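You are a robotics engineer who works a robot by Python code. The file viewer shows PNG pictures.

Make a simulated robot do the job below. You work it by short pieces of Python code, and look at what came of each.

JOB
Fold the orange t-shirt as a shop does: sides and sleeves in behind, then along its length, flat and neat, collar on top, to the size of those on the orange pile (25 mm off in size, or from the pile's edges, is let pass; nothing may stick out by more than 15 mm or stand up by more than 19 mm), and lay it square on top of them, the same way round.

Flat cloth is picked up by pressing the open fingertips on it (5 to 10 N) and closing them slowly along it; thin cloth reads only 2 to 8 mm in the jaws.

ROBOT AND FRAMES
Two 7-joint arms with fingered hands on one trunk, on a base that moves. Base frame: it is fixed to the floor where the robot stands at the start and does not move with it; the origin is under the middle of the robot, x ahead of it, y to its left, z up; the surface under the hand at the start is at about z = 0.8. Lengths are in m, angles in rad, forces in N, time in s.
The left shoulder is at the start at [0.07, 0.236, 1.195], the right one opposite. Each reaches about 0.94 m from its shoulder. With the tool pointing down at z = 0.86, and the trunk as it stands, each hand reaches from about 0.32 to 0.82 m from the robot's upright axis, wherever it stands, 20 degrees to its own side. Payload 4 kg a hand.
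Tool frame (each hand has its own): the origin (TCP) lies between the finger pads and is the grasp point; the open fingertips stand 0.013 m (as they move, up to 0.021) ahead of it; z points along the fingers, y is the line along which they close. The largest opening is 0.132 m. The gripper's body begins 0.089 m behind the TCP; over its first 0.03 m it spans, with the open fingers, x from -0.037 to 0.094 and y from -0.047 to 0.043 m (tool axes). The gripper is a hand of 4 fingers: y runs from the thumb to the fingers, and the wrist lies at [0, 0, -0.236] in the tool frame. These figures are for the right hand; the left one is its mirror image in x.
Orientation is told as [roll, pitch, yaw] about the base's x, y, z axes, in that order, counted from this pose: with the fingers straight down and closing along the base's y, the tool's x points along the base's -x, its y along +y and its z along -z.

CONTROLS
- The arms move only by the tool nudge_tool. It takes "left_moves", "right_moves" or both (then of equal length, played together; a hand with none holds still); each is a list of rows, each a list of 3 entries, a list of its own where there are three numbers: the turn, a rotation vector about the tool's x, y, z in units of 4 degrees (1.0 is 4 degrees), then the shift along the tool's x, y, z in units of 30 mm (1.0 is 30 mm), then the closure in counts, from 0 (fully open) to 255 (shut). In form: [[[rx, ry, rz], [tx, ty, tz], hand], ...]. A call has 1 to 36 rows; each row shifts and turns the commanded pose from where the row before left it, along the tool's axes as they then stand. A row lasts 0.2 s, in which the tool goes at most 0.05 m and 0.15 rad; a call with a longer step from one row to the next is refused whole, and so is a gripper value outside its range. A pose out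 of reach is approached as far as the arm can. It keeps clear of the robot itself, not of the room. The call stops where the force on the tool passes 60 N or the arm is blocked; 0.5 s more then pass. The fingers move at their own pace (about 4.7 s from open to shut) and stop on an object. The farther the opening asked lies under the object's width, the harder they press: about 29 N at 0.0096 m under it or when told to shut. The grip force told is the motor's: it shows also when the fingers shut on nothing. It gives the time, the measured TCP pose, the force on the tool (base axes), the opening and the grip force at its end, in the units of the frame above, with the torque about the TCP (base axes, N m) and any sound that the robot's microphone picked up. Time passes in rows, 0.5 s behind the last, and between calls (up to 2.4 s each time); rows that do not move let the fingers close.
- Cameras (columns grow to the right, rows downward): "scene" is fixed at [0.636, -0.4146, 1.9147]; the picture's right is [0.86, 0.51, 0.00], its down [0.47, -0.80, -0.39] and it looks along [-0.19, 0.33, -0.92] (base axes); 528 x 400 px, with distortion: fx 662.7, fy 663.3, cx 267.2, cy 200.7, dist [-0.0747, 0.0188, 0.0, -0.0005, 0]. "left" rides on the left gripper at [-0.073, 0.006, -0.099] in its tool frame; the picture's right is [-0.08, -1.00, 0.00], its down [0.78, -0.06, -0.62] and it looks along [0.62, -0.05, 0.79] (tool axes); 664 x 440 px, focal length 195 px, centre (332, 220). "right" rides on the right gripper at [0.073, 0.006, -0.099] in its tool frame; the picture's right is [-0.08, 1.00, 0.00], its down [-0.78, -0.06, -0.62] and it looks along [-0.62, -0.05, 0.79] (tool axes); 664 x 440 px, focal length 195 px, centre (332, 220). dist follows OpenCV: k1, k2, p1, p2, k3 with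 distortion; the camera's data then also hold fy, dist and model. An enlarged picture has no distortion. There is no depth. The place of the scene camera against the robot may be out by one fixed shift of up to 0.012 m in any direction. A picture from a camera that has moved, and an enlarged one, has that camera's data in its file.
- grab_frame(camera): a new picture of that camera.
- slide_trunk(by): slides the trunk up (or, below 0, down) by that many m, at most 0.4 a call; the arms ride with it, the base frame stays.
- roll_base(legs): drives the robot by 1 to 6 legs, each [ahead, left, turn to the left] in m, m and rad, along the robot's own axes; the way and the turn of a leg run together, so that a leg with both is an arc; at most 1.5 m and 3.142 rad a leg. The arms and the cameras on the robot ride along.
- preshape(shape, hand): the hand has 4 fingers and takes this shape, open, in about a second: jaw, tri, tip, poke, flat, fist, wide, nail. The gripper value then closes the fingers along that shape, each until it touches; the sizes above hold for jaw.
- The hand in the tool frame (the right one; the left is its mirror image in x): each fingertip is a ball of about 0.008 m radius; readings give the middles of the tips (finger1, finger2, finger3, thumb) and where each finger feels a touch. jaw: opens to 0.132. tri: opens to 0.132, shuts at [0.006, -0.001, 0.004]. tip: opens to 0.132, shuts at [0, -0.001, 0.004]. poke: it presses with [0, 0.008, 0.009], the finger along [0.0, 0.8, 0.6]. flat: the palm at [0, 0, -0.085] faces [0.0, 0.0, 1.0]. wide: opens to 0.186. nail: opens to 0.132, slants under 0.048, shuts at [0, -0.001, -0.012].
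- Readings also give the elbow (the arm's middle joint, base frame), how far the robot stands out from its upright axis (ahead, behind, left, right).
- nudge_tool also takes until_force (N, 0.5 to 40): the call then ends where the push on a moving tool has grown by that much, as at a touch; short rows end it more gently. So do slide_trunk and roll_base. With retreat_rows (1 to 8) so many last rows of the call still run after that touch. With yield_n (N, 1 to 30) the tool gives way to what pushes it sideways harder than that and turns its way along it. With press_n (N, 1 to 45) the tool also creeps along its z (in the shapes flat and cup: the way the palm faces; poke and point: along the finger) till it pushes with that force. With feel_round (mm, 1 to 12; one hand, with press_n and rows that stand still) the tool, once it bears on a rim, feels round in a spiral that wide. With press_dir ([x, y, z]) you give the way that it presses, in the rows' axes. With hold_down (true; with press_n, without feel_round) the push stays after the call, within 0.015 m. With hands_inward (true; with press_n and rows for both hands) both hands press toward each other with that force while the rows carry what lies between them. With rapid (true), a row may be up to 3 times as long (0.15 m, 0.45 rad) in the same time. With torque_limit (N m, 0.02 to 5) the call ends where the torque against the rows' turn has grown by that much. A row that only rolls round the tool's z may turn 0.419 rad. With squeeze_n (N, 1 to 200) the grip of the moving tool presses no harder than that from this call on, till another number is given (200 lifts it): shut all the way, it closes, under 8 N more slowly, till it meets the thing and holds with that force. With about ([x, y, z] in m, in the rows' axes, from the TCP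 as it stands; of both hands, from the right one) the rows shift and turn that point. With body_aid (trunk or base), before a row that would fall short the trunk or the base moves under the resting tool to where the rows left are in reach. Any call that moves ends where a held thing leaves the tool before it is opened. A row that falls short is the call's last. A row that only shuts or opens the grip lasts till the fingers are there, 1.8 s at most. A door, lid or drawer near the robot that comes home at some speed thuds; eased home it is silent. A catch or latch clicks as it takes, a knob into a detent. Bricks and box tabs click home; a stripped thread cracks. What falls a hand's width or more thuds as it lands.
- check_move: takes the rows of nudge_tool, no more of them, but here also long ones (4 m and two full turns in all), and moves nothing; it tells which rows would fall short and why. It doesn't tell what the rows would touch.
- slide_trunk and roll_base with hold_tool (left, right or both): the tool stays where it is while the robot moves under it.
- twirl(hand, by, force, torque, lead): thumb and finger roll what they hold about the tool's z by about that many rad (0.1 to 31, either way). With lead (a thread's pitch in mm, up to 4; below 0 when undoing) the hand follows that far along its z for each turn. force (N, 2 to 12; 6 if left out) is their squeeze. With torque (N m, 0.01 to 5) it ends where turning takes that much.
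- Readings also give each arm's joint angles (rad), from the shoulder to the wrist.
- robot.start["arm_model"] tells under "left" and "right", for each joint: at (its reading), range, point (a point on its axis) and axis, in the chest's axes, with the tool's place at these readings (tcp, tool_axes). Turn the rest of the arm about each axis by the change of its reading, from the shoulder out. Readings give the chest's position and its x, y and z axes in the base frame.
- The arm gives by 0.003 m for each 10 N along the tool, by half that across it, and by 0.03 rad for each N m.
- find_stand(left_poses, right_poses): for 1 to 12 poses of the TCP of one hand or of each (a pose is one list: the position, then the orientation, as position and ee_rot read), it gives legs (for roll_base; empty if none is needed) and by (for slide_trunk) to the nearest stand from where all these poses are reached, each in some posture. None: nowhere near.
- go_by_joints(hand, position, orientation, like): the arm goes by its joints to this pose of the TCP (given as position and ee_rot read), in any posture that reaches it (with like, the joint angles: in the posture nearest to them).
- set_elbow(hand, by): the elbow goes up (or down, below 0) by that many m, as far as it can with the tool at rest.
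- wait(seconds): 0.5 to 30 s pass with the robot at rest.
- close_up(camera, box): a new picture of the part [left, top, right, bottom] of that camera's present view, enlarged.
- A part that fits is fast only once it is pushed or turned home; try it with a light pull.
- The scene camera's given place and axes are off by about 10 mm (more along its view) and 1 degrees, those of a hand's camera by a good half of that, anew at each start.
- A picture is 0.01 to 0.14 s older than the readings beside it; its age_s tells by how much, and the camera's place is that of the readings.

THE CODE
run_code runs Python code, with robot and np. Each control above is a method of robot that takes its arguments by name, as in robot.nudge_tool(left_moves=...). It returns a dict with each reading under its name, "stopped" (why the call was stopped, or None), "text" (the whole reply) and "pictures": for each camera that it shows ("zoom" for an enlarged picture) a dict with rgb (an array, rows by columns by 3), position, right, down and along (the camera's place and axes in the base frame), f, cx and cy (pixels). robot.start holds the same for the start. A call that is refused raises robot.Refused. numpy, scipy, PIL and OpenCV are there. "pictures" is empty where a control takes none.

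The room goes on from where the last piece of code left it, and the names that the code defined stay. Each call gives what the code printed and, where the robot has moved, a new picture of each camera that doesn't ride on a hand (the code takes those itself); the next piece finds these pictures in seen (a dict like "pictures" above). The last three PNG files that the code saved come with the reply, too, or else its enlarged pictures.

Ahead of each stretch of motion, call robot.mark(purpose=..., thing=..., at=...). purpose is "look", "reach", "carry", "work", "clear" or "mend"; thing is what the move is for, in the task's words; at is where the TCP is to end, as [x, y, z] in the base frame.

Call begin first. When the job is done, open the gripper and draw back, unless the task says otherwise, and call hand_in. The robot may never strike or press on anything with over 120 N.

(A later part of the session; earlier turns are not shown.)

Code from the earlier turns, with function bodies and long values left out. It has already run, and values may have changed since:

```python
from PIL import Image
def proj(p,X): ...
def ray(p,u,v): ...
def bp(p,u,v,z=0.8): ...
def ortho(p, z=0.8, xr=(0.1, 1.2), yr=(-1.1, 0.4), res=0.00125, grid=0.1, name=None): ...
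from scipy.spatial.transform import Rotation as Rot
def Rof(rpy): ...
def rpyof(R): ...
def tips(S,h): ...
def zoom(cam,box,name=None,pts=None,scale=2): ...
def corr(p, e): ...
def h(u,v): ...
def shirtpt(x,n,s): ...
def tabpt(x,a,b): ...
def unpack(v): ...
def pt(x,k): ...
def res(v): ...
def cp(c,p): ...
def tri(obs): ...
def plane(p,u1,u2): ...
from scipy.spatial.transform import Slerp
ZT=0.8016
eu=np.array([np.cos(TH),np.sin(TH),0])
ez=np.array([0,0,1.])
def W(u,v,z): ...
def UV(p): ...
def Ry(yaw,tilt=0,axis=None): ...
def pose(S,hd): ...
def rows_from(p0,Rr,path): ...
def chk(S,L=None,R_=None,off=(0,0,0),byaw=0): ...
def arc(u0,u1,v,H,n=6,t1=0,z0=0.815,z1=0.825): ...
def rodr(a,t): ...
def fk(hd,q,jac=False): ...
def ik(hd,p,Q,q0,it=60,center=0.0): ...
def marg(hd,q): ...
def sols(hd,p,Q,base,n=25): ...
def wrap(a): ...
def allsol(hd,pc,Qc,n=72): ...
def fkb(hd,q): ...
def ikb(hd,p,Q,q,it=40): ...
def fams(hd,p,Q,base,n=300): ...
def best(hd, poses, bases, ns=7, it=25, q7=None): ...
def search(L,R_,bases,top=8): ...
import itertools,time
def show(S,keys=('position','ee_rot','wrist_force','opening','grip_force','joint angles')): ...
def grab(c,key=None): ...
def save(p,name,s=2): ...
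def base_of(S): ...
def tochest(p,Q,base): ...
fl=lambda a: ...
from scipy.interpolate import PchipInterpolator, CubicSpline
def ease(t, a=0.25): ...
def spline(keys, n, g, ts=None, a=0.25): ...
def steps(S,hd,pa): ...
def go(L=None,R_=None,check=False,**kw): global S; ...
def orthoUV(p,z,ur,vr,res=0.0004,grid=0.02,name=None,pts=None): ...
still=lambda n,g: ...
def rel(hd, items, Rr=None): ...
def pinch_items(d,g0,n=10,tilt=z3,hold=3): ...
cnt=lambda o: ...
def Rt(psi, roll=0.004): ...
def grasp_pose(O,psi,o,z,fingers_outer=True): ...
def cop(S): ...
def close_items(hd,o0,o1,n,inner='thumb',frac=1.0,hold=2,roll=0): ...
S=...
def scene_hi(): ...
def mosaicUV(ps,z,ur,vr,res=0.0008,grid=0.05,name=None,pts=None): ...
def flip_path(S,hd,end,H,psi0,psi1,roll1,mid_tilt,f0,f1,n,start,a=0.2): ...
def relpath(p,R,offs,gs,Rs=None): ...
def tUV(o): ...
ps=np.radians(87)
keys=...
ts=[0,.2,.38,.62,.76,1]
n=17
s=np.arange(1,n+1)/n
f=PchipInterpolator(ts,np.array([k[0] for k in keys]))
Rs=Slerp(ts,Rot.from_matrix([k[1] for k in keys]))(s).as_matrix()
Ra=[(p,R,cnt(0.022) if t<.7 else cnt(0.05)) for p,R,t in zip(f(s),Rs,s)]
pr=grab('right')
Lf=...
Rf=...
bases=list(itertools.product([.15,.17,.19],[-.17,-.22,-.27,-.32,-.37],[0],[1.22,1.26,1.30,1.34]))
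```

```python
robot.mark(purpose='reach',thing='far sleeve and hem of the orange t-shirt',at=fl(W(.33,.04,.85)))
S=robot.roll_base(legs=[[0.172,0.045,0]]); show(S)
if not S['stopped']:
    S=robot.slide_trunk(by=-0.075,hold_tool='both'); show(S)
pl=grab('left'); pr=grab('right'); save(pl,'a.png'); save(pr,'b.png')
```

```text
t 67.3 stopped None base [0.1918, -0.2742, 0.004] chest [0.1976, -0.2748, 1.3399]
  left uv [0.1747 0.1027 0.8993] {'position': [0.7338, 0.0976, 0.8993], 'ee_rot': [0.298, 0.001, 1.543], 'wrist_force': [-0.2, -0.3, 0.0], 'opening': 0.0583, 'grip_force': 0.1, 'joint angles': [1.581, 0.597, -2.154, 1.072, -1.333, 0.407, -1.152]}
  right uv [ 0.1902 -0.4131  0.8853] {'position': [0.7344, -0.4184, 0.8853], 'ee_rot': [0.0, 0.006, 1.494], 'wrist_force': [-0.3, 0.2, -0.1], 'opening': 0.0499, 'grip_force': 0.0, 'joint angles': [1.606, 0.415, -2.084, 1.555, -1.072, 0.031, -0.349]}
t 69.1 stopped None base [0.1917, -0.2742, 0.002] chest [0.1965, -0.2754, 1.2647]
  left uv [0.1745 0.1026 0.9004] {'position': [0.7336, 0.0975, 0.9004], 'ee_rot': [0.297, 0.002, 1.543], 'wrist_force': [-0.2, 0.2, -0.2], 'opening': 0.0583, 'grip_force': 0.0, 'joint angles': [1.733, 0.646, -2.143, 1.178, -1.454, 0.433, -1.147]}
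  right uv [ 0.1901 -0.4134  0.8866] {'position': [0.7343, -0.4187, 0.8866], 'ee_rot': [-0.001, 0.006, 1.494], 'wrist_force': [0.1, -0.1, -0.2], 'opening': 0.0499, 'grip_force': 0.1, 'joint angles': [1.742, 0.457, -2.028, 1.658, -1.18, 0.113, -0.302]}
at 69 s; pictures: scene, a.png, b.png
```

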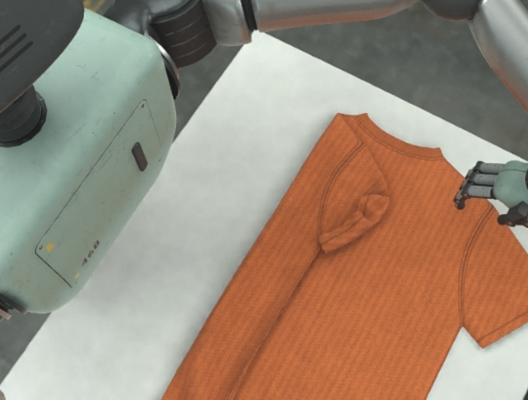

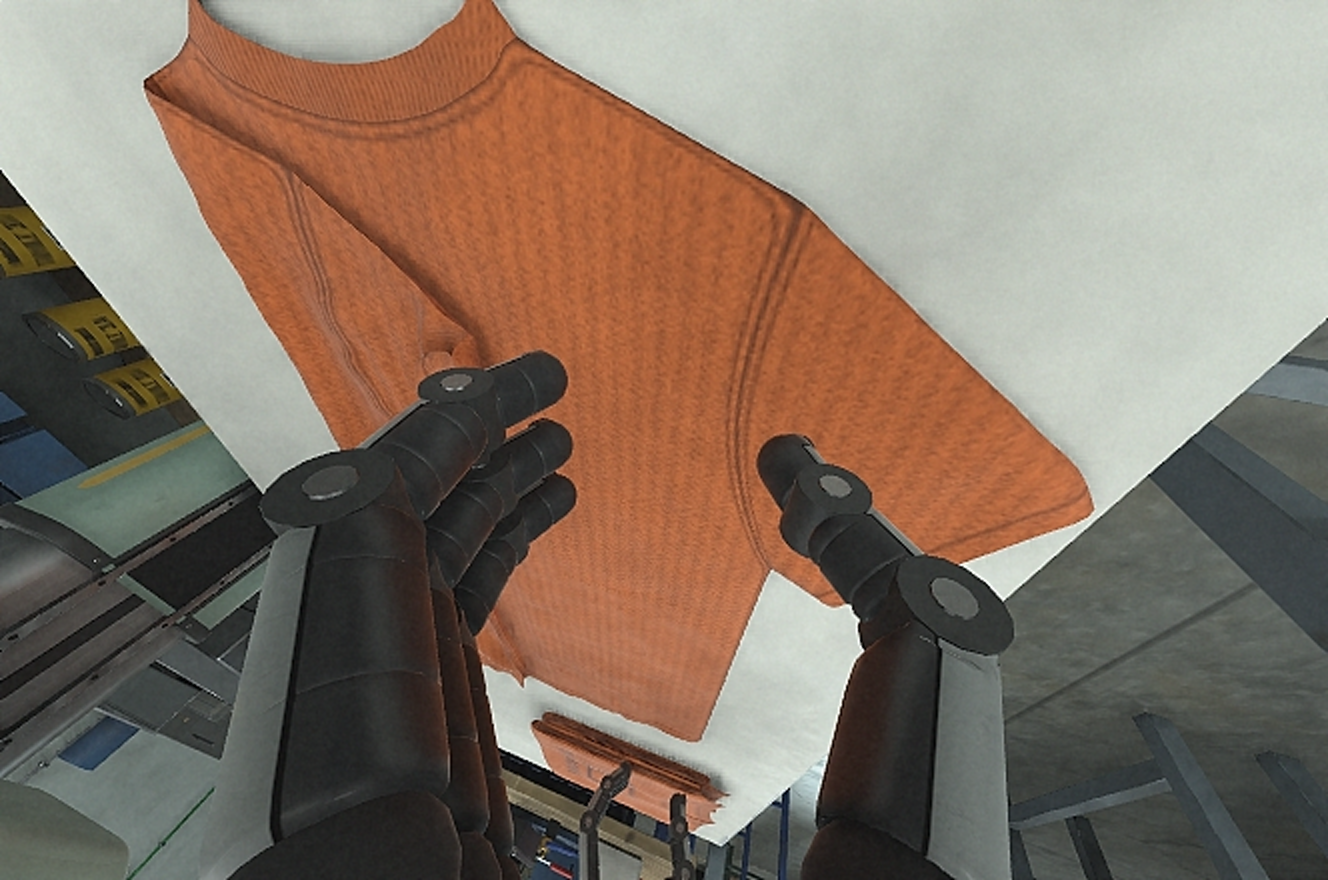

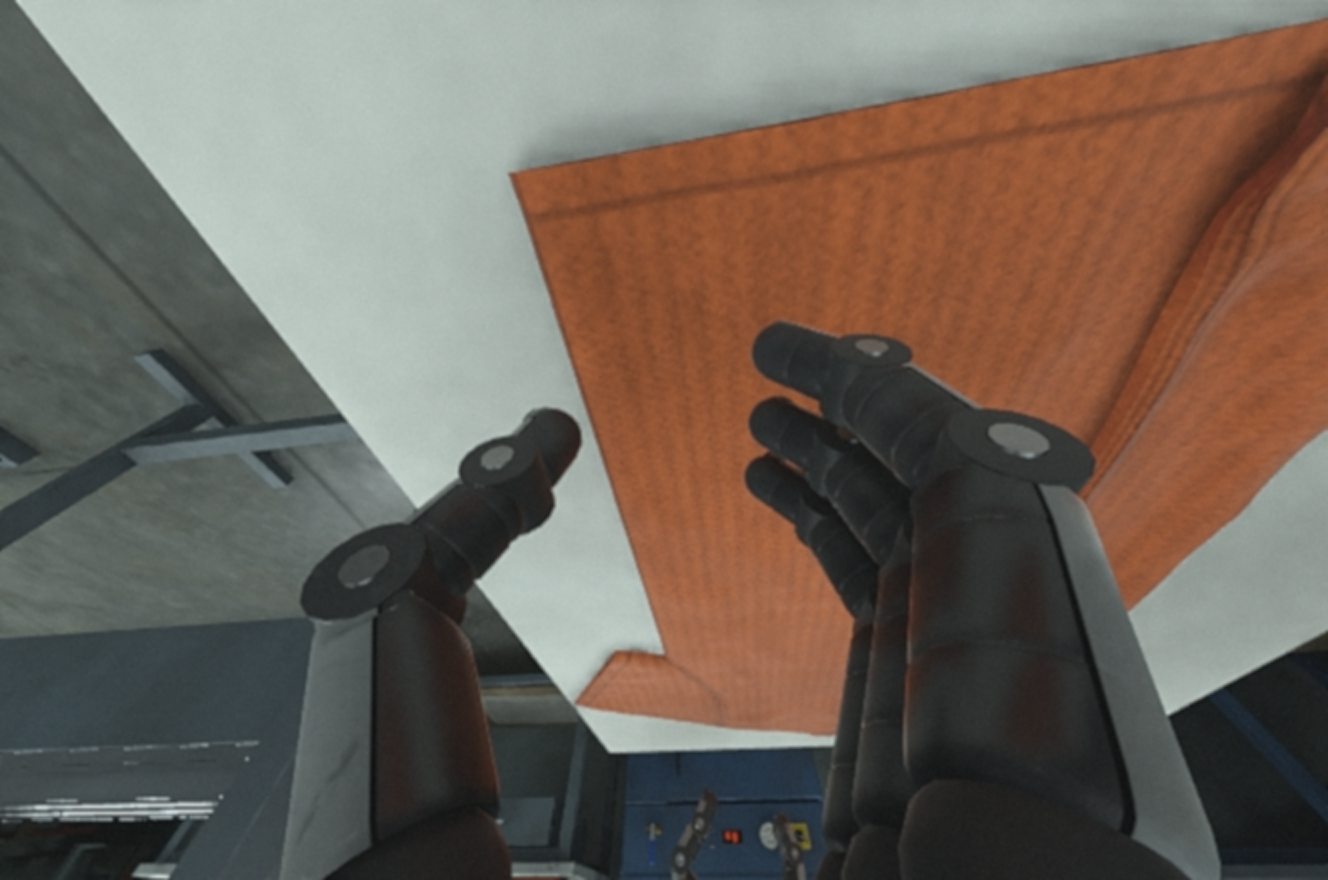

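```python
for u in[(1093,512),(1085,485),(1070,460),(970,563)]: print('sleeve',UV(bp(pl,*h(*u),z=ZT+.003)))
print('table edge',UV(bp(pl,*h(1100,512),z=ZT)))
hc=UV(bp(pr,*h(511,174),z=ZT+.003)); print('hem',hc)
orthoUV(pl,ZT+.003,(.2,.42),(-.1,.14),res=0.0004,name='a.png')
psF=np.radians(40); OG=0.046; GF=cnt(OG)
pL=grasp_pose((.360,.048),np.pi/2,OG,0.819,False); pR=grasp_pose((hc[0]-.0075,hc[1]+.0085),psF,OG,0.820,False); print(UV(pL),UV(pR))
La=spline([pose(S,'left'),(pL+ez*0.035-eu*0.03,Rt(np.pi/2,.03)),(pL+ez*0.012,Rt(np.pi/2,.012))],11,GF)
Ra=spline([pose(S,'right'),(pR+ez*0.012,Rt(psF,.008))],11,GF)
go(La+[(pL-ez*.007,Rt(np.pi/2,.012),GF)],Ra+[(pR-ez*.007,Rt(psF,.008),GF)],check=True)
```

```text
sleeve [0.3644 0.0525 0.8046]
sleeve [0.3523 0.0664 0.8046]
sleeve [0.3393 0.0777 0.8046]
sleeve [ 0.3381 -0.0022  0.8046]
table edge [0.3695 0.0514 0.8016]
hem [ 0.24   -0.4779  0.8046]
[0.327 0.048 0.819] [ 0.2113 -0.4442  0.82  ]
[(np.float64(0.023), np.float64(0.041)), (np.float64(0.019), np.float64(0.1))]
every row is in reach
at 69 s; pictures: scene, a.png
```

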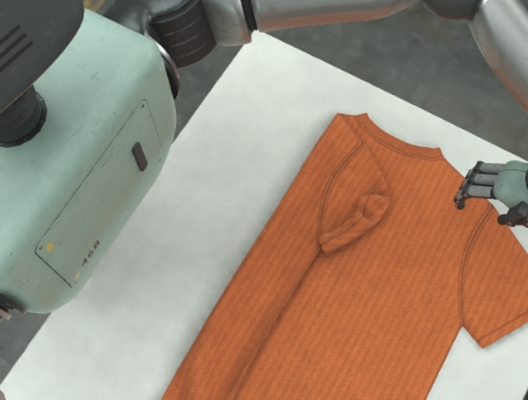

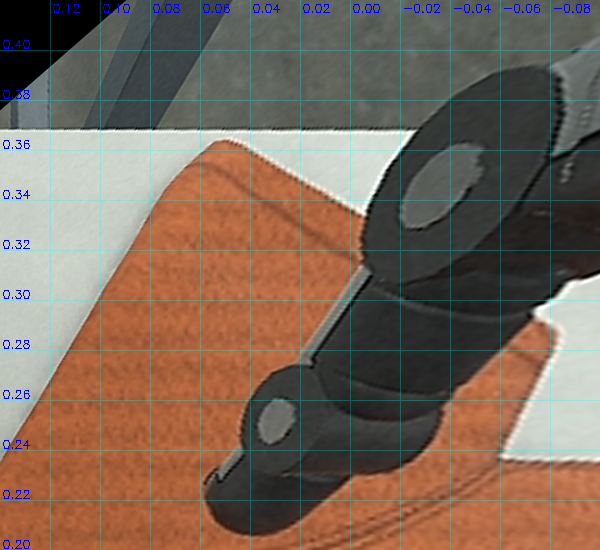

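```python
robot.mark(purpose='reach',thing='far sleeve and hem of the orange t-shirt',at=fl(pL))
go(La,Ra)
pl=grab('left'); pr=grab('right')
a=orthoUV(pl,ZT+.001,(.24,.44),(-.05,.15),pts=tips(S,'left')); b=orthoUV(pr,ZT+.003,(.1,.3),(-.55,-.35),pts=tips(S,'right'))
Image.fromarray(np.hstack([a[:500,:500],b[:500,:500]])).save('c.png')
zoom('left',[220,110,460,290],'a.png'); zoom('right',[200,110,440,290],'b.png');
```

```text
t 72.4 stopped None base [0.1917, -0.2742, 0.002] chest [0.1968, -0.2756, 1.2656]
  left uv [0.3268 0.0478 0.8297] {'position': [0.8843, 0.0383, 0.8297], 'ee_rot': [0.012, -0.005, 1.541], 'wrist_force': [-0.1, 0.1, 0.2], 'opening': 0.0452, 'grip_force': 0.0, 'joint angles': [1.515, 0.262, -2.236, 0.557, -1.129, 0.527, -1.169]}
  right uv [ 0.2111 -0.4436  0.8316] {'position': [0.7544, -0.4495, 0.8316], 'ee_rot': [0.01, -0.003, 0.672], 'wrist_force': [0.1, 0.0, 0.1], 'opening': 0.0464, 'grip_force': 0.0, 'joint angles': [1.562, 0.506, -1.943, 1.499, -1.185, 0.024, 0.328]}
  extra {"left joints allow a turn about the tool's z of": [2.094, -4.363], "right joints allow a turn about the tool's z of": [2.793, -3.491]}
at 72 s; pictures: scene, c.png, a.png, b.png
```

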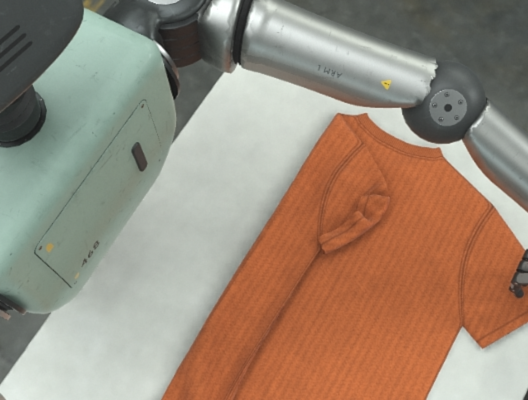

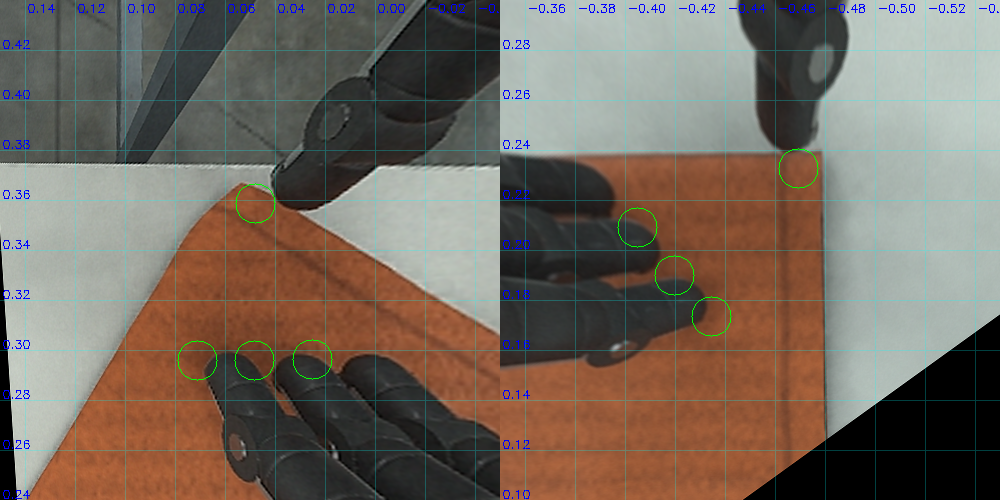

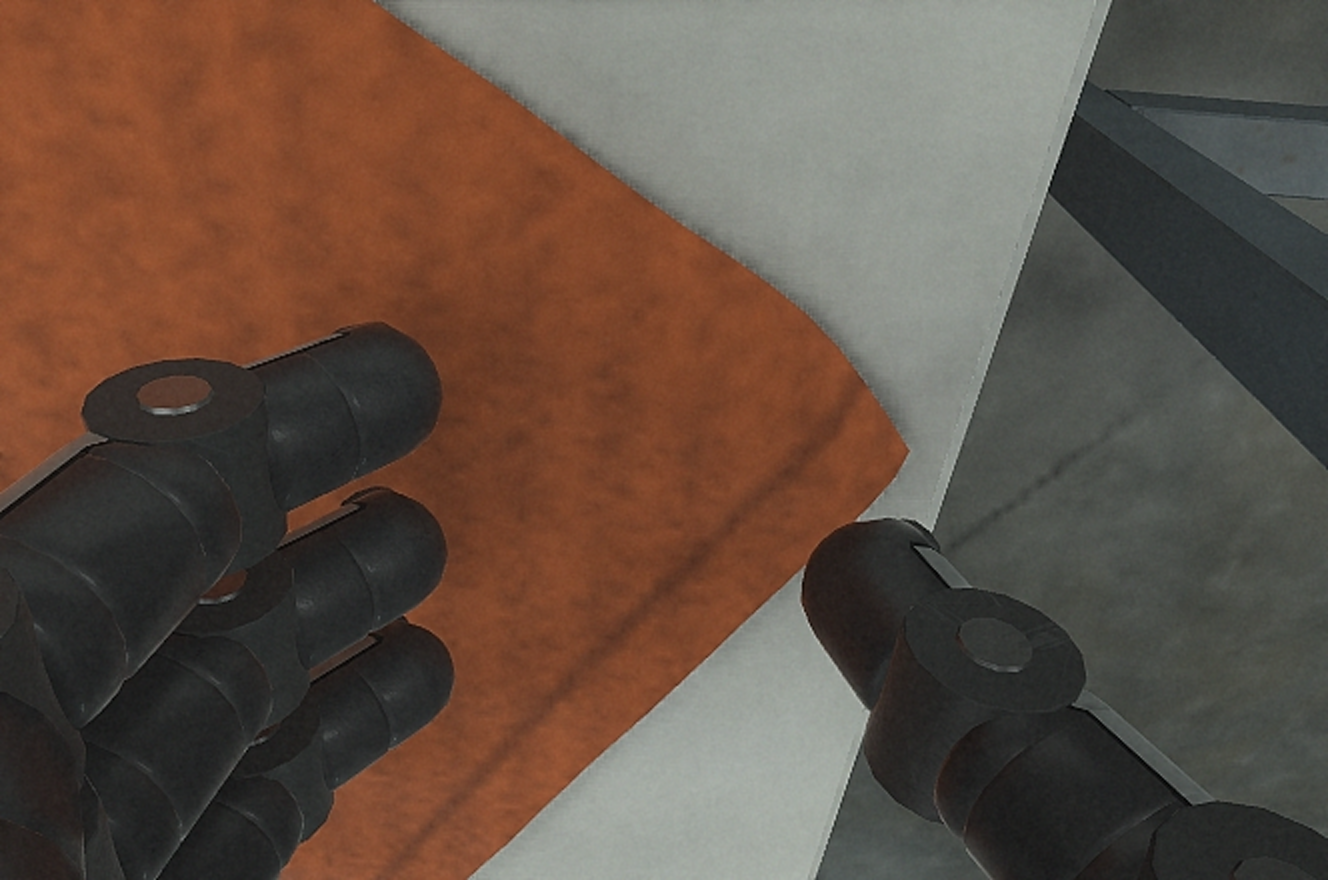

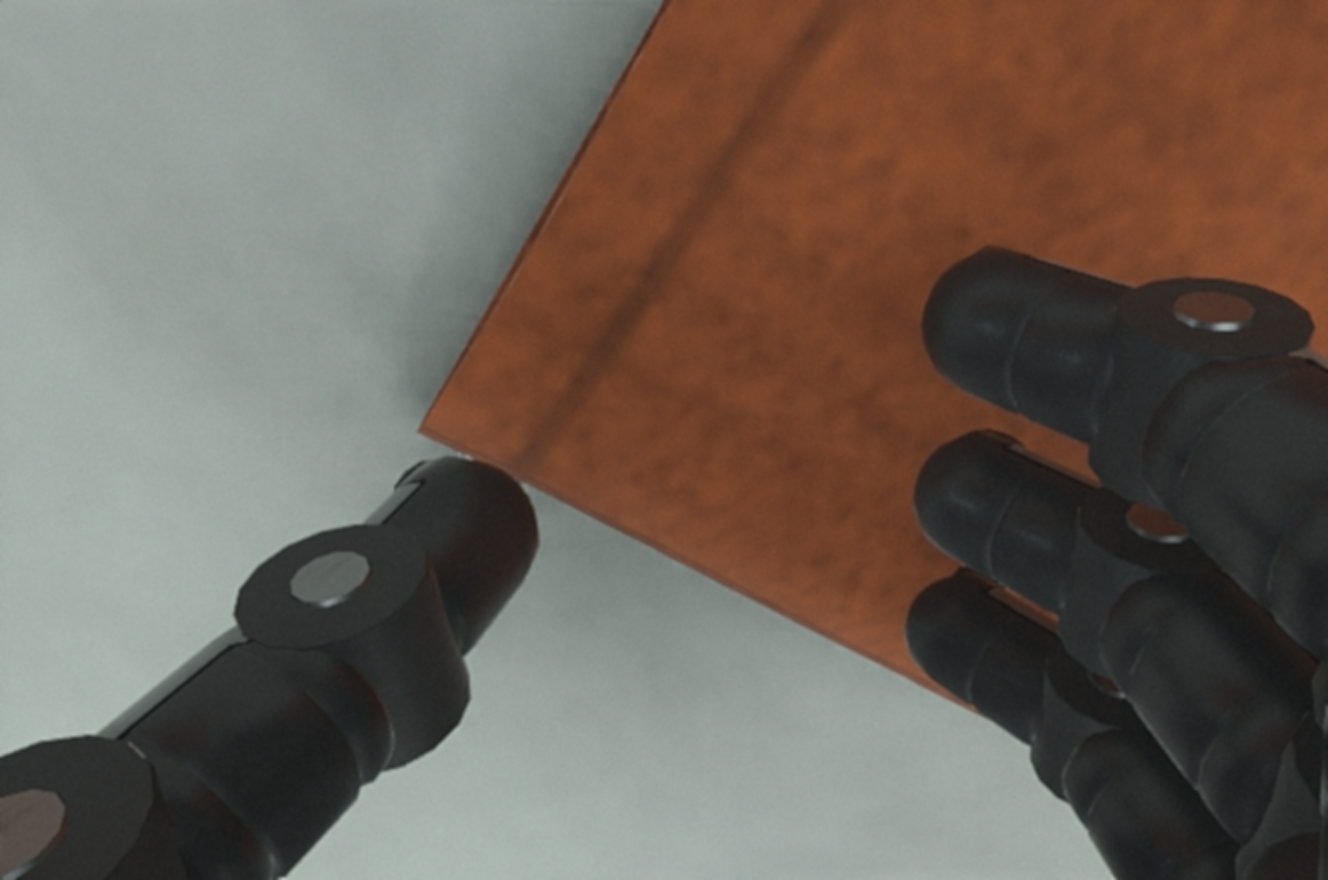

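```python
pL=W(.3225,.052,.819); pR=W(.2078,-.4430,.820)
go(spline([pose(S,'left'),(pL,Rt(np.pi/2,.014))],3,GF),spline([pose(S,'right'),(pR,Rt(psF,.008))],3,GF))
S=robot.nudge_tool(left_moves=still(7,GF),right_moves=still(7,GF),press_n=7); show(S); cop(S)
zoom('left',[220,110,460,290],'a.png'); zoom('right',[200,110,440,290],'b.png');
```

```text
t 73.6 stopped None base [0.1917, -0.2742, 0.002] chest [0.1968, -0.2757, 1.2656]
  left uv [0.322  0.0528 0.819 ] {'position': [0.8796, 0.0435, 0.819], 'ee_rot': [0.016, 0.007, 1.539], 'wrist_force': [-0.3, 0.2, 0.3], 'opening': 0.0452, 'grip_force': 0.1, 'joint angles': [1.497, 0.279, -2.227, 0.564, -1.112, 0.524, -1.176]}
  right uv [ 0.208  -0.4422  0.8198] {'position': [0.7514, -0.448, 0.8198], 'ee_rot': [0.01, -0.003, 0.672], 'wrist_force': [0.2, -0.1, 0.2], 'opening': 0.0464, 'grip_force': 0.1, 'joint angles': [1.541, 0.501, -1.948, 1.492, -1.168, 0.009, 0.328]}
  extra {"left joints allow a turn about the tool's z of": [2.094, -4.363], "right joints allow a turn about the tool's z of": [2.793, -3.491]}
t 75.5 stopped None base [0.1917, -0.2742, 0.002] chest [0.1952, -0.276, 1.2655]
  left uv [0.3216 0.0521 0.8122] {'position': [0.8792, 0.0428, 0.8122], 'ee_rot': [0.014, 0.005, 1.539], 'wrist_force': [-0.3, 0.2, 6.1], 'opening': 0.0464, 'grip_force': 0.0, 'joint angles': [1.478, 0.26, -2.246, 0.527, -1.098, 0.543, -1.176]}
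  right uv [ 0.2078 -0.442   0.8134] {'position': [0.7512, -0.4478, 0.8134], 'ee_rot': [0.014, -0.002, 0.668], 'wrist_force': [-0.1, -0.5, 7.6], 'opening': 0.0458, 'grip_force': 0.1, 'joint angles': [1.525, 0.492, -1.95, 1.47, -1.162, 0.01, 0.319]}
  extra {'left_mean force': [-0.4, 0.0, 4.29], 'right_mean force': [0.05, -0.2, 4.62], "left joints allow a turn about the tool's z of": [2.094, -4.363], "right joints allow a turn about the tool's z of": [2.793, -3.491]}
left F tool [-0.2  0.4 -6.1] centre of pressure x,y(+ = fingers) [0.002 0.001] [[-0.0233, 0.0314, 0.005], [-0.0005, 0.0311, 0.0053], [0.0223, 0.0316, 0.006], [0.0003, -0.0333, 0.0026]] {}
right F tool [ 0.4 -0.2 -7.6] centre of pressure x,y(+ = fingers) [0.001 0.03 ] [[0.023, 0.0312, 0.0046], [-0.0007, 0.031, 0.0056], [-0.0234, 0.0308, 0.0047], [0.0005, -0.0329, 0.0027]] {}
at 76 s; pictures: scene, a.png, b.png
```

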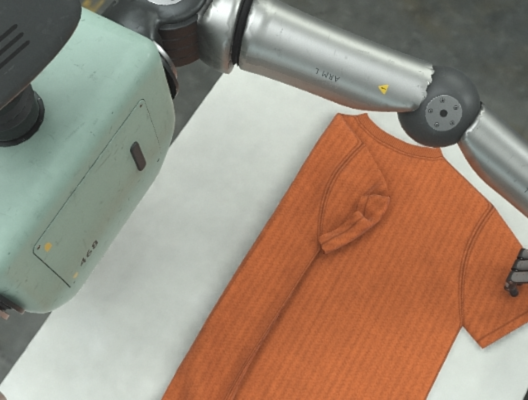

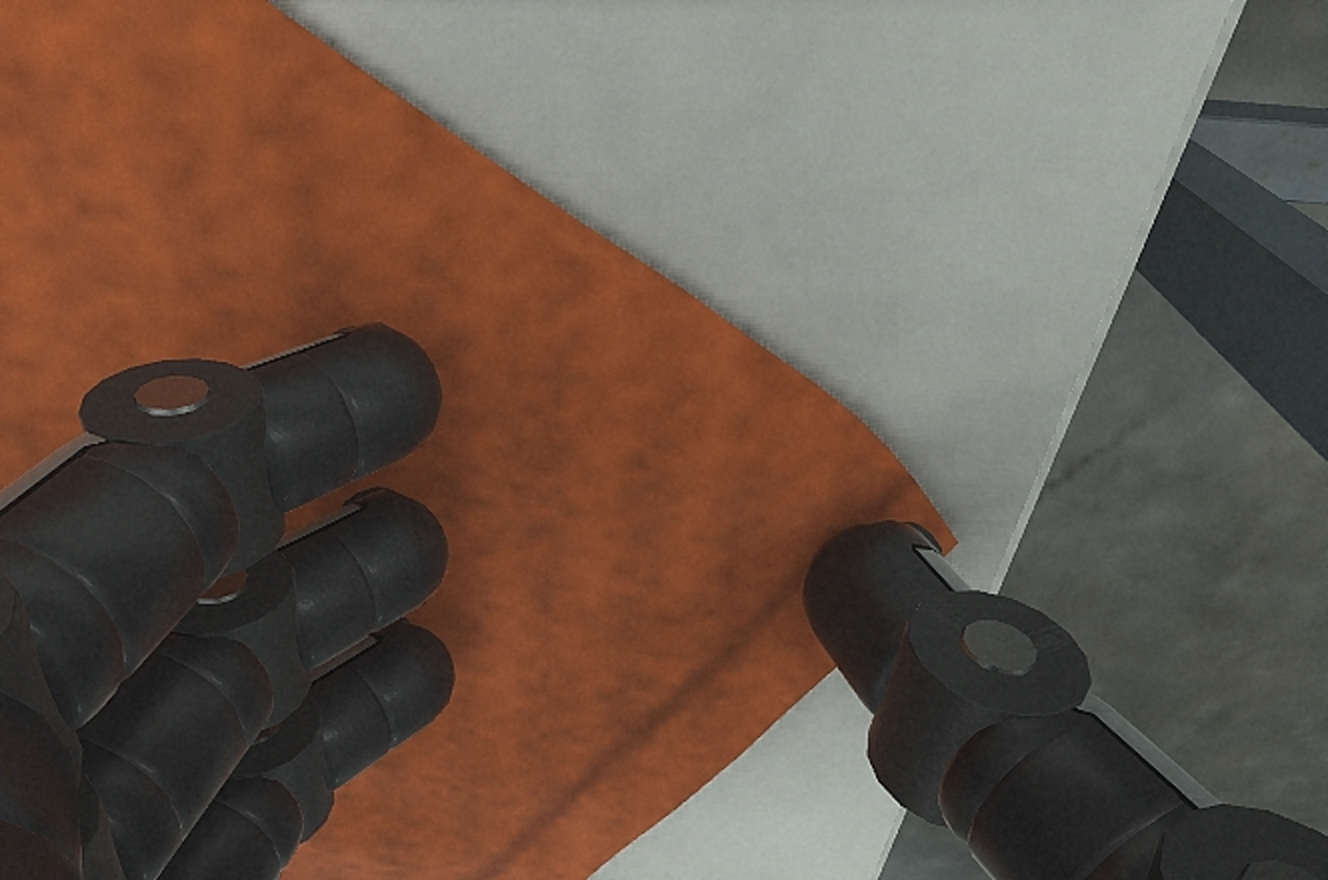

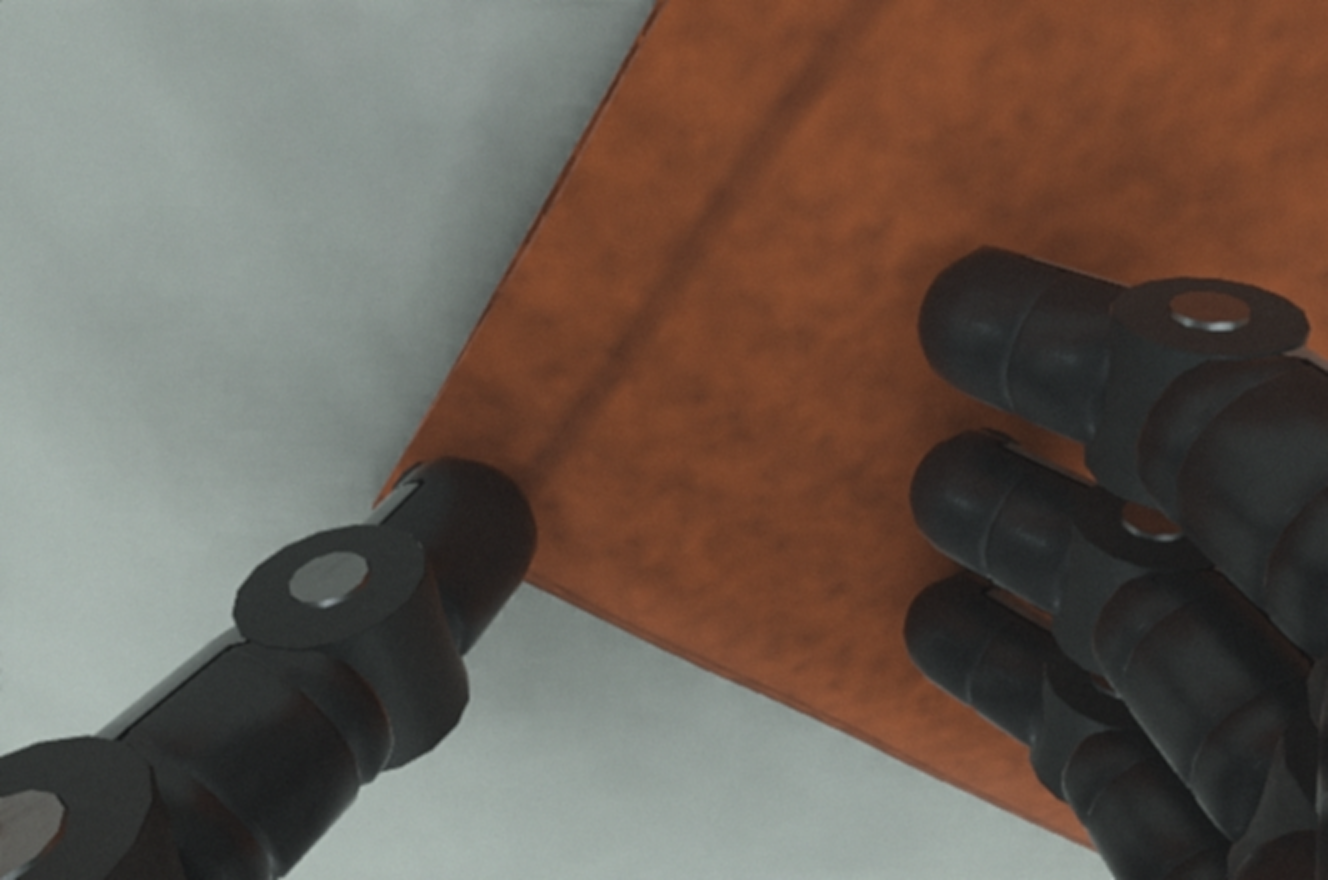

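```python
robot.mark(purpose='work',thing='pinch the far sleeve and hem of the orange t-shirt',at=fl(W(.30,.052,.812)))
def roll_rows(a,n,g): return [[[-a/n/np.radians(4),0,0],[0,0,0],int(g)]]*n
Lr=roll_rows(0.004,2,GF)+still(1,GF)+close_items('left',OG,.016,8,inner='fingers',frac=1.15,roll=.02)
Rr=roll_rows(0.022,2,GF)+still(1,GF)+close_items('right',OG,.016,8,inner='fingers',frac=1.15,roll=.02)
S=robot.nudge_tool(left_moves=Lr,right_moves=Rr,press_n=7,squeeze_n=12); show(S); cop(S)
zoom('left',[220,110,460,290],'a.png'); zoom('right',[200,110,440,290],'b.png');
```

```text
t 78.6 stopped None base [0.1917, -0.2742, 0.002] chest [0.1947, -0.276, 1.2656]
  left uv [0.3035 0.0523 0.81  ] {'position': [0.8611, 0.0435, 0.81], 'ee_rot': [0.031, 0.003, 1.541], 'wrist_force': [0.0, 0.3, 7.7], 'opening': 0.0145, 'grip_force': 1.0, 'joint angles': [1.499, 0.342, -2.169, 0.681, -1.122, 0.438, -1.15]}
  right uv [ 0.1968 -0.4289  0.8119] {'position': [0.7406, -0.4344, 0.8119], 'ee_rot': [0.053, 0.0, 0.67], 'wrist_force': [-0.6, -0.6, 9.1], 'opening': 0.0128, 'grip_force': 0.9, 'joint angles': [1.511, 0.489, -1.932, 1.482, -1.161, 0.028, 0.33]}
  extra {'left_mean force': [-0.29, 0.3, 6.48], 'right_mean force': [-0.33, -0.36, 7.84], "left joints allow a turn about the tool's z of": [2.094, -4.538], "right joints allow a turn about the tool's z of": [2.793, -3.665]}
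left F tool [-0.3  0.2 -7.7] centre of pressure x,y(+ = fingers) [ 0.002 -0.002] [[-0.0234, 0.011, 0.0027], [0.0004, 0.0117, 0.004], [0.023, 0.0135, 0.0046], [0.0001, -0.0109, 0.0009]] {}
right F tool [ 0.8  0.4 -9.1] centre of pressure x,y(+ = fingers) [0.005 0.009] [[0.0234, 0.0111, 0.0043], [-0.0002, 0.0106, 0.004], [-0.0228, 0.0118, 0.0039], [-0.0001, -0.0112, 0.0006]] {}
at 79 s; pictures: scene, a.png, b.png
```

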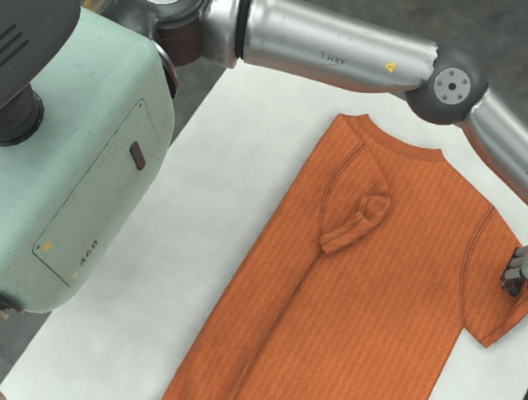

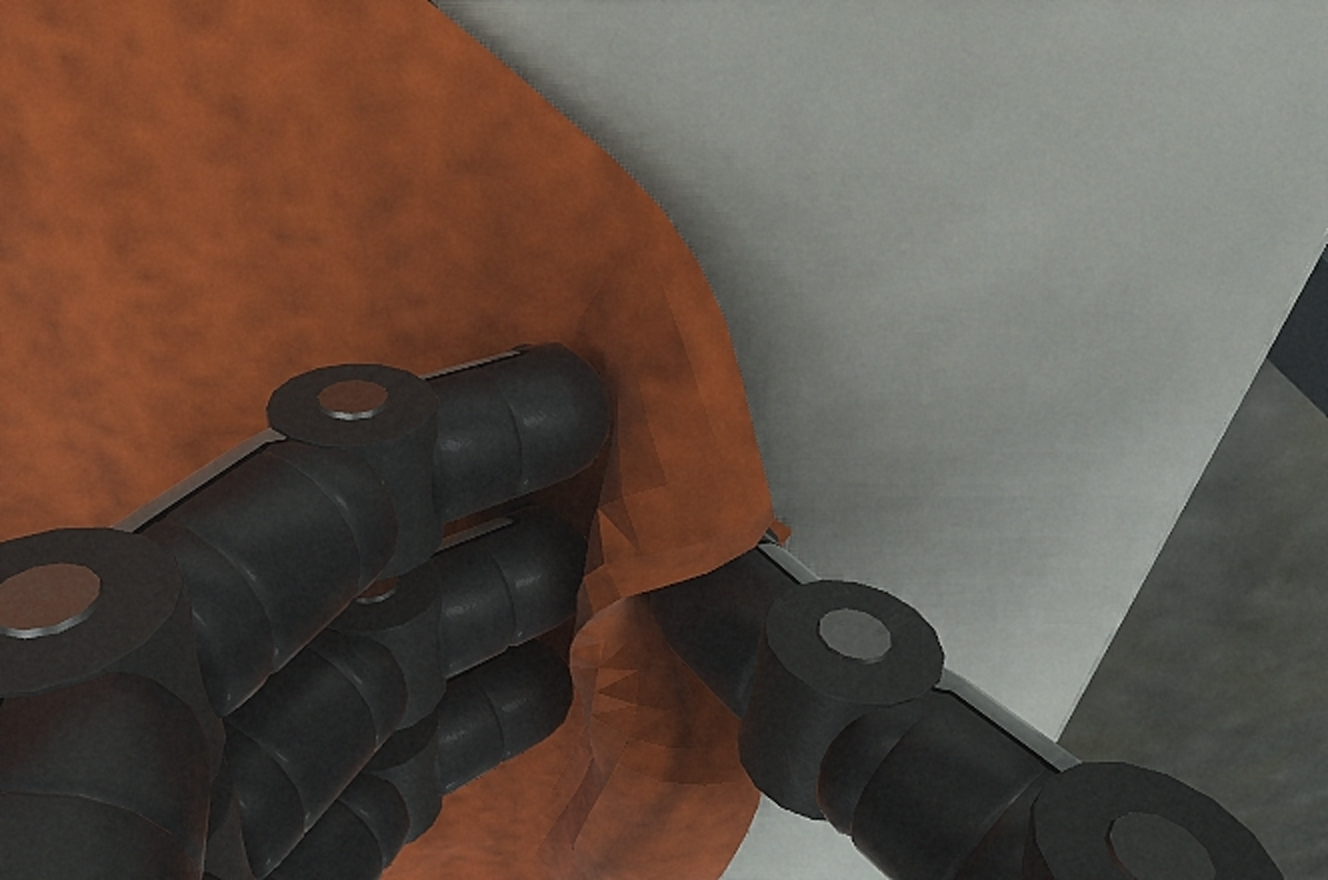

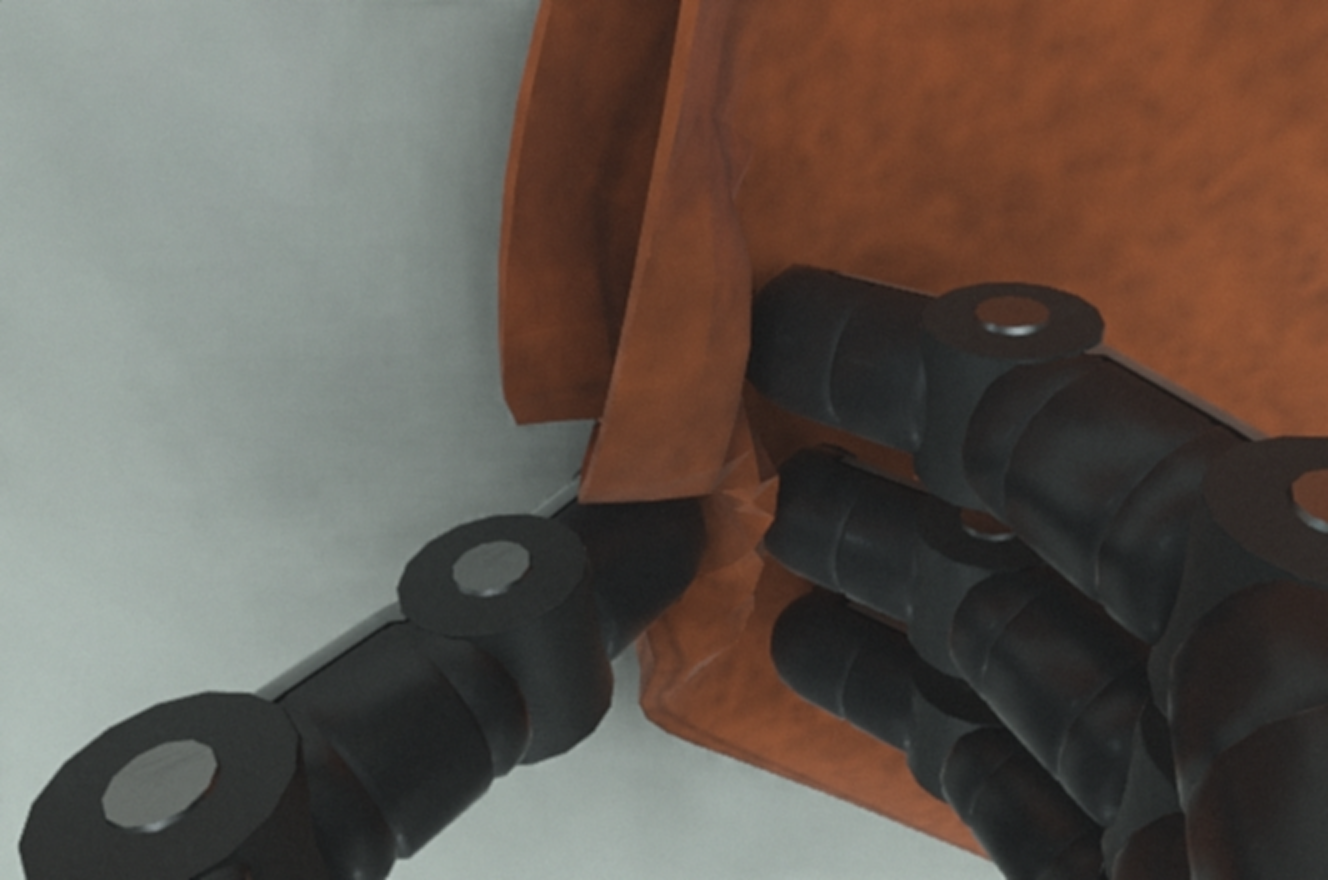

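```python
S=robot.nudge_tool(left_moves=close_items('left',.016,.0,4,inner='fingers',frac=0.25,hold=3),right_moves=close_items('right',.016,.0,4,inner='fingers',frac=0.25,hold=3),press_n=5,squeeze_n=11); show(S); cop(S)
zoom('left',[220,110,460,290],'a.png'); zoom('right',[200,110,440,290],'b.png');
_=mosaicUV([grab('scene')]+scene_hi(),ZT+.004,(-.3,.42),(-.56,.32),name='c.png')
```

```text
t 81.9 stopped None base [0.1917, -0.2742, 0.002] chest [0.1956, -0.2759, 1.2655]
  left uv [0.3019 0.0524 0.8106] {'position': [0.8595, 0.0437, 0.8106], 'ee_rot': [0.033, 0.003, 1.541], 'wrist_force': [0.2, -0.1, 5.4], 'opening': 0.0058, 'grip_force': 11.2, 'joint angles': [1.504, 0.354, -2.161, 0.703, -1.124, 0.426, -1.145]}
  right uv [ 0.1958 -0.4274  0.8124] {'position': [0.7396, -0.4329, 0.8124], 'ee_rot': [0.054, 0.0, 0.67], 'wrist_force': [-0.2, 0.1, 4.7], 'opening': 0.0026, 'grip_force': 10.8, 'joint angles': [1.511, 0.492, -1.929, 1.489, -1.164, 0.026, 0.335]}
  extra {'left_mean force': [-0.09, 0.04, 5.22], 'right_mean force': [0.09, -0.29, 5.41], "left joints allow a turn about the tool's z of": [2.094, -4.887], "right joints allow a turn about the tool's z of": [2.793, -3.665]}
left F tool [ 0.1 -0.  -5.4] centre of pressure x,y(+ = fingers) [-0.002  0.006] [[-0.0225, 0.0063, 0.0026], [0.0004, 0.01, 0.005], [0.0236, 0.0058, 0.0035], [-0.0009, -0.008, 0.0011]] {}
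right F tool [ 0.1  0.5 -4.7] centre of pressure x,y(+ = fingers) [0.011 0.016] [[0.0238, 0.0035, 0.0033], [-0.0005, 0.0112, 0.005], [-0.022, 0.0041, 0.0027], [0.0002, -0.0071, 0.0022]] {}
at 82 s; pictures: scene, a.png, b.png, c.png
```

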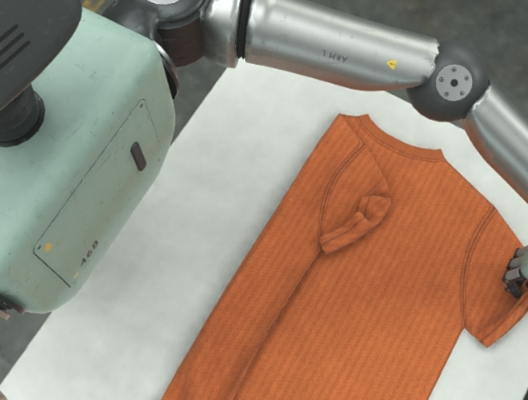

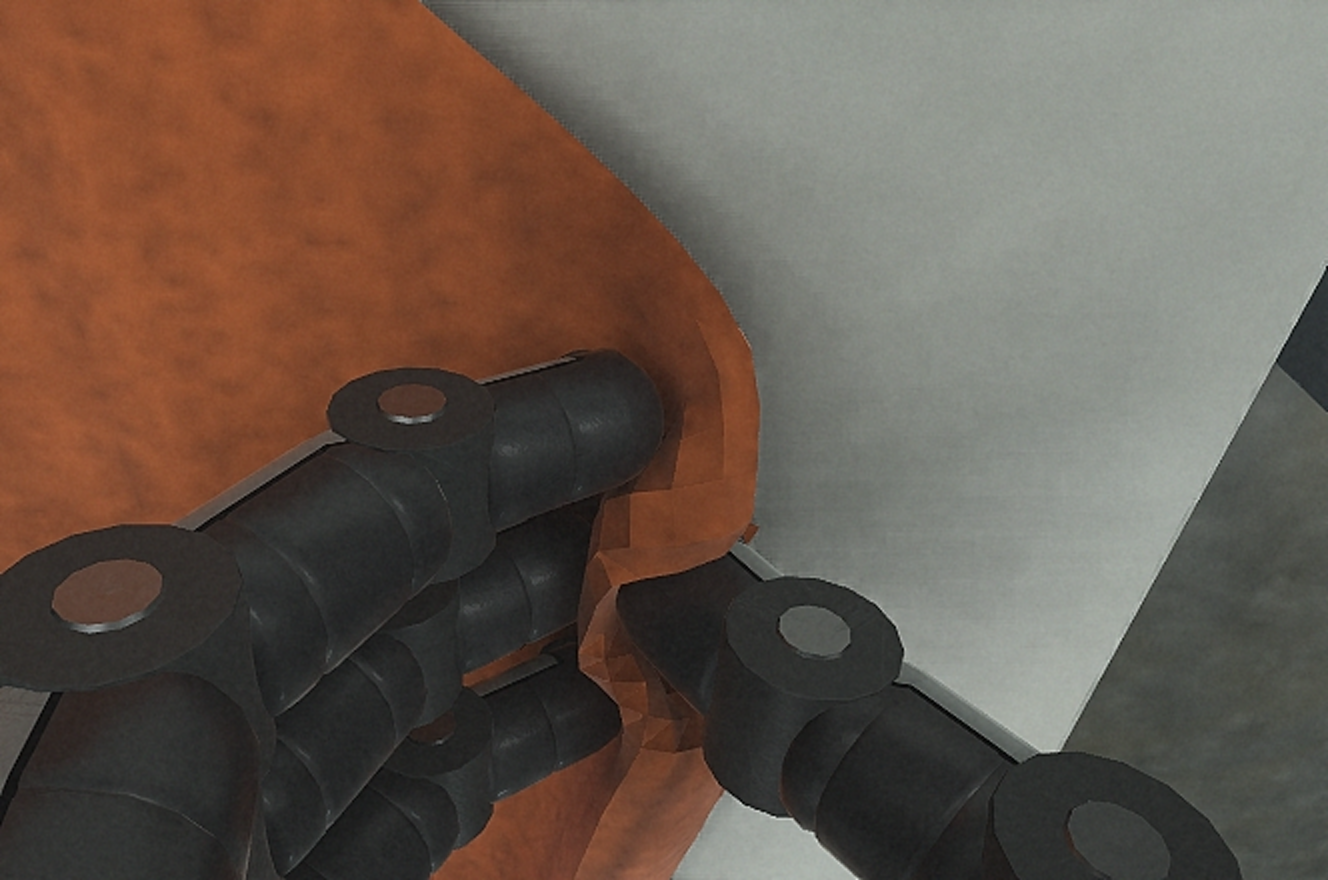

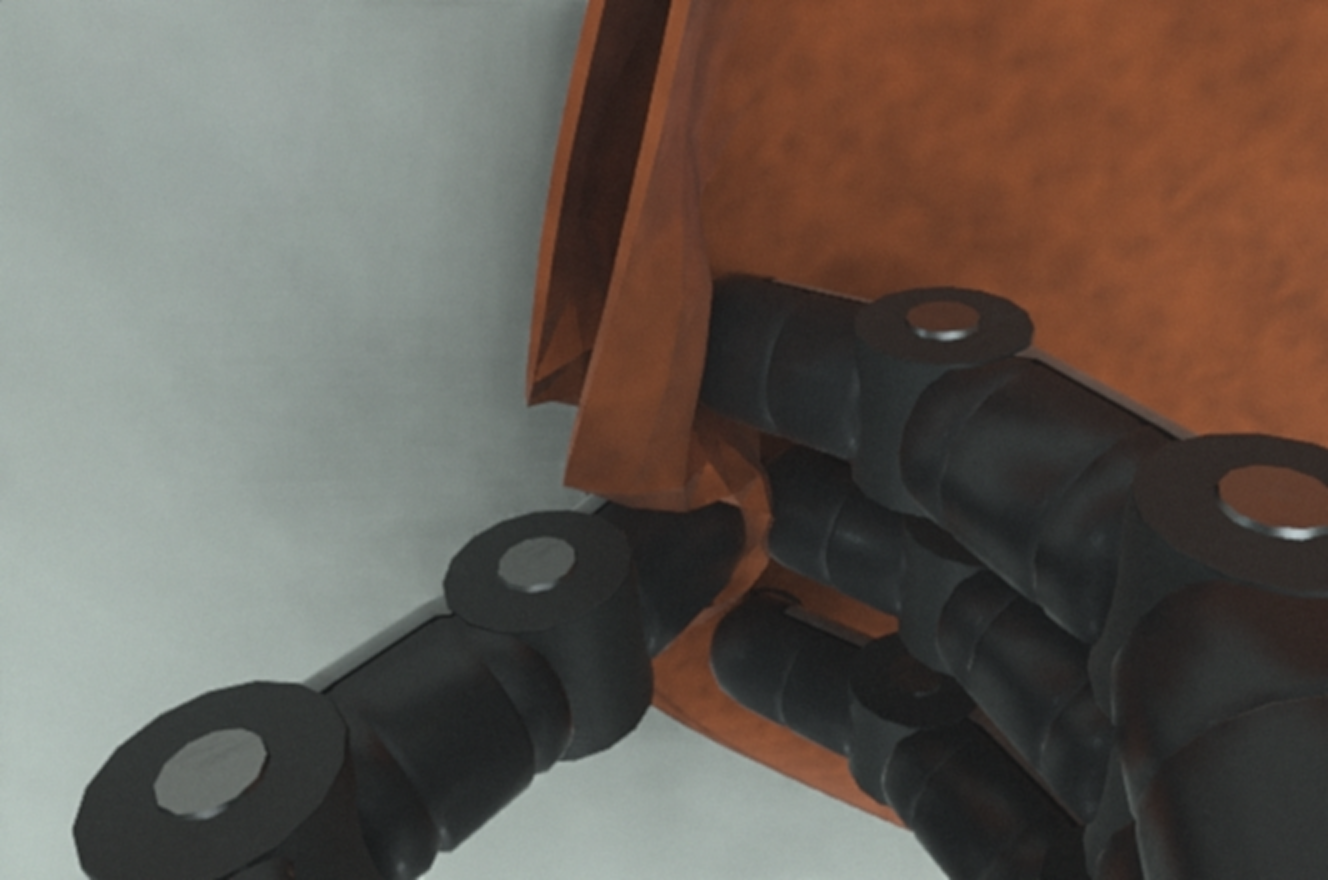

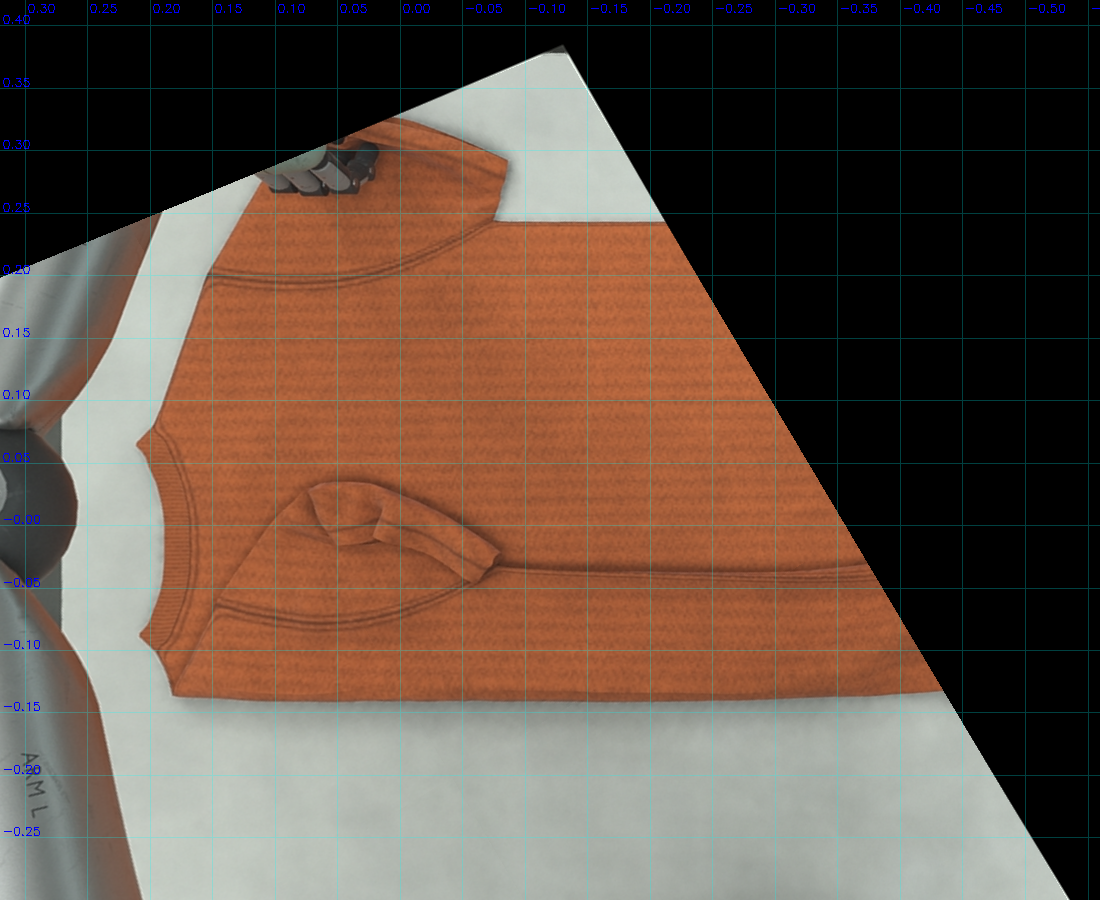

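```python
sL=UV(S['left_position']); sR=UV(S['right_position'])
eL=(-0.022,0.050,0.836); eR=(0.084,-0.432,0.829)
argsL=(eL,0.115,np.pi/2,np.pi/2,-0.3,0); argsR=(eR,0.048,psF,np.radians(140),-0.3,0.25)
full=[flip_path(S,'left',*argsL,0,1,26,sL),flip_path(S,'right',*argsR,0,1,26,sR)]
go(*full,check=True)
```

```text
[(np.float64(0.025), np.float64(0.035)), (np.float64(0.009), np.float64(0.109))]
every row is in reach
at 82 s; pictures: scene
```

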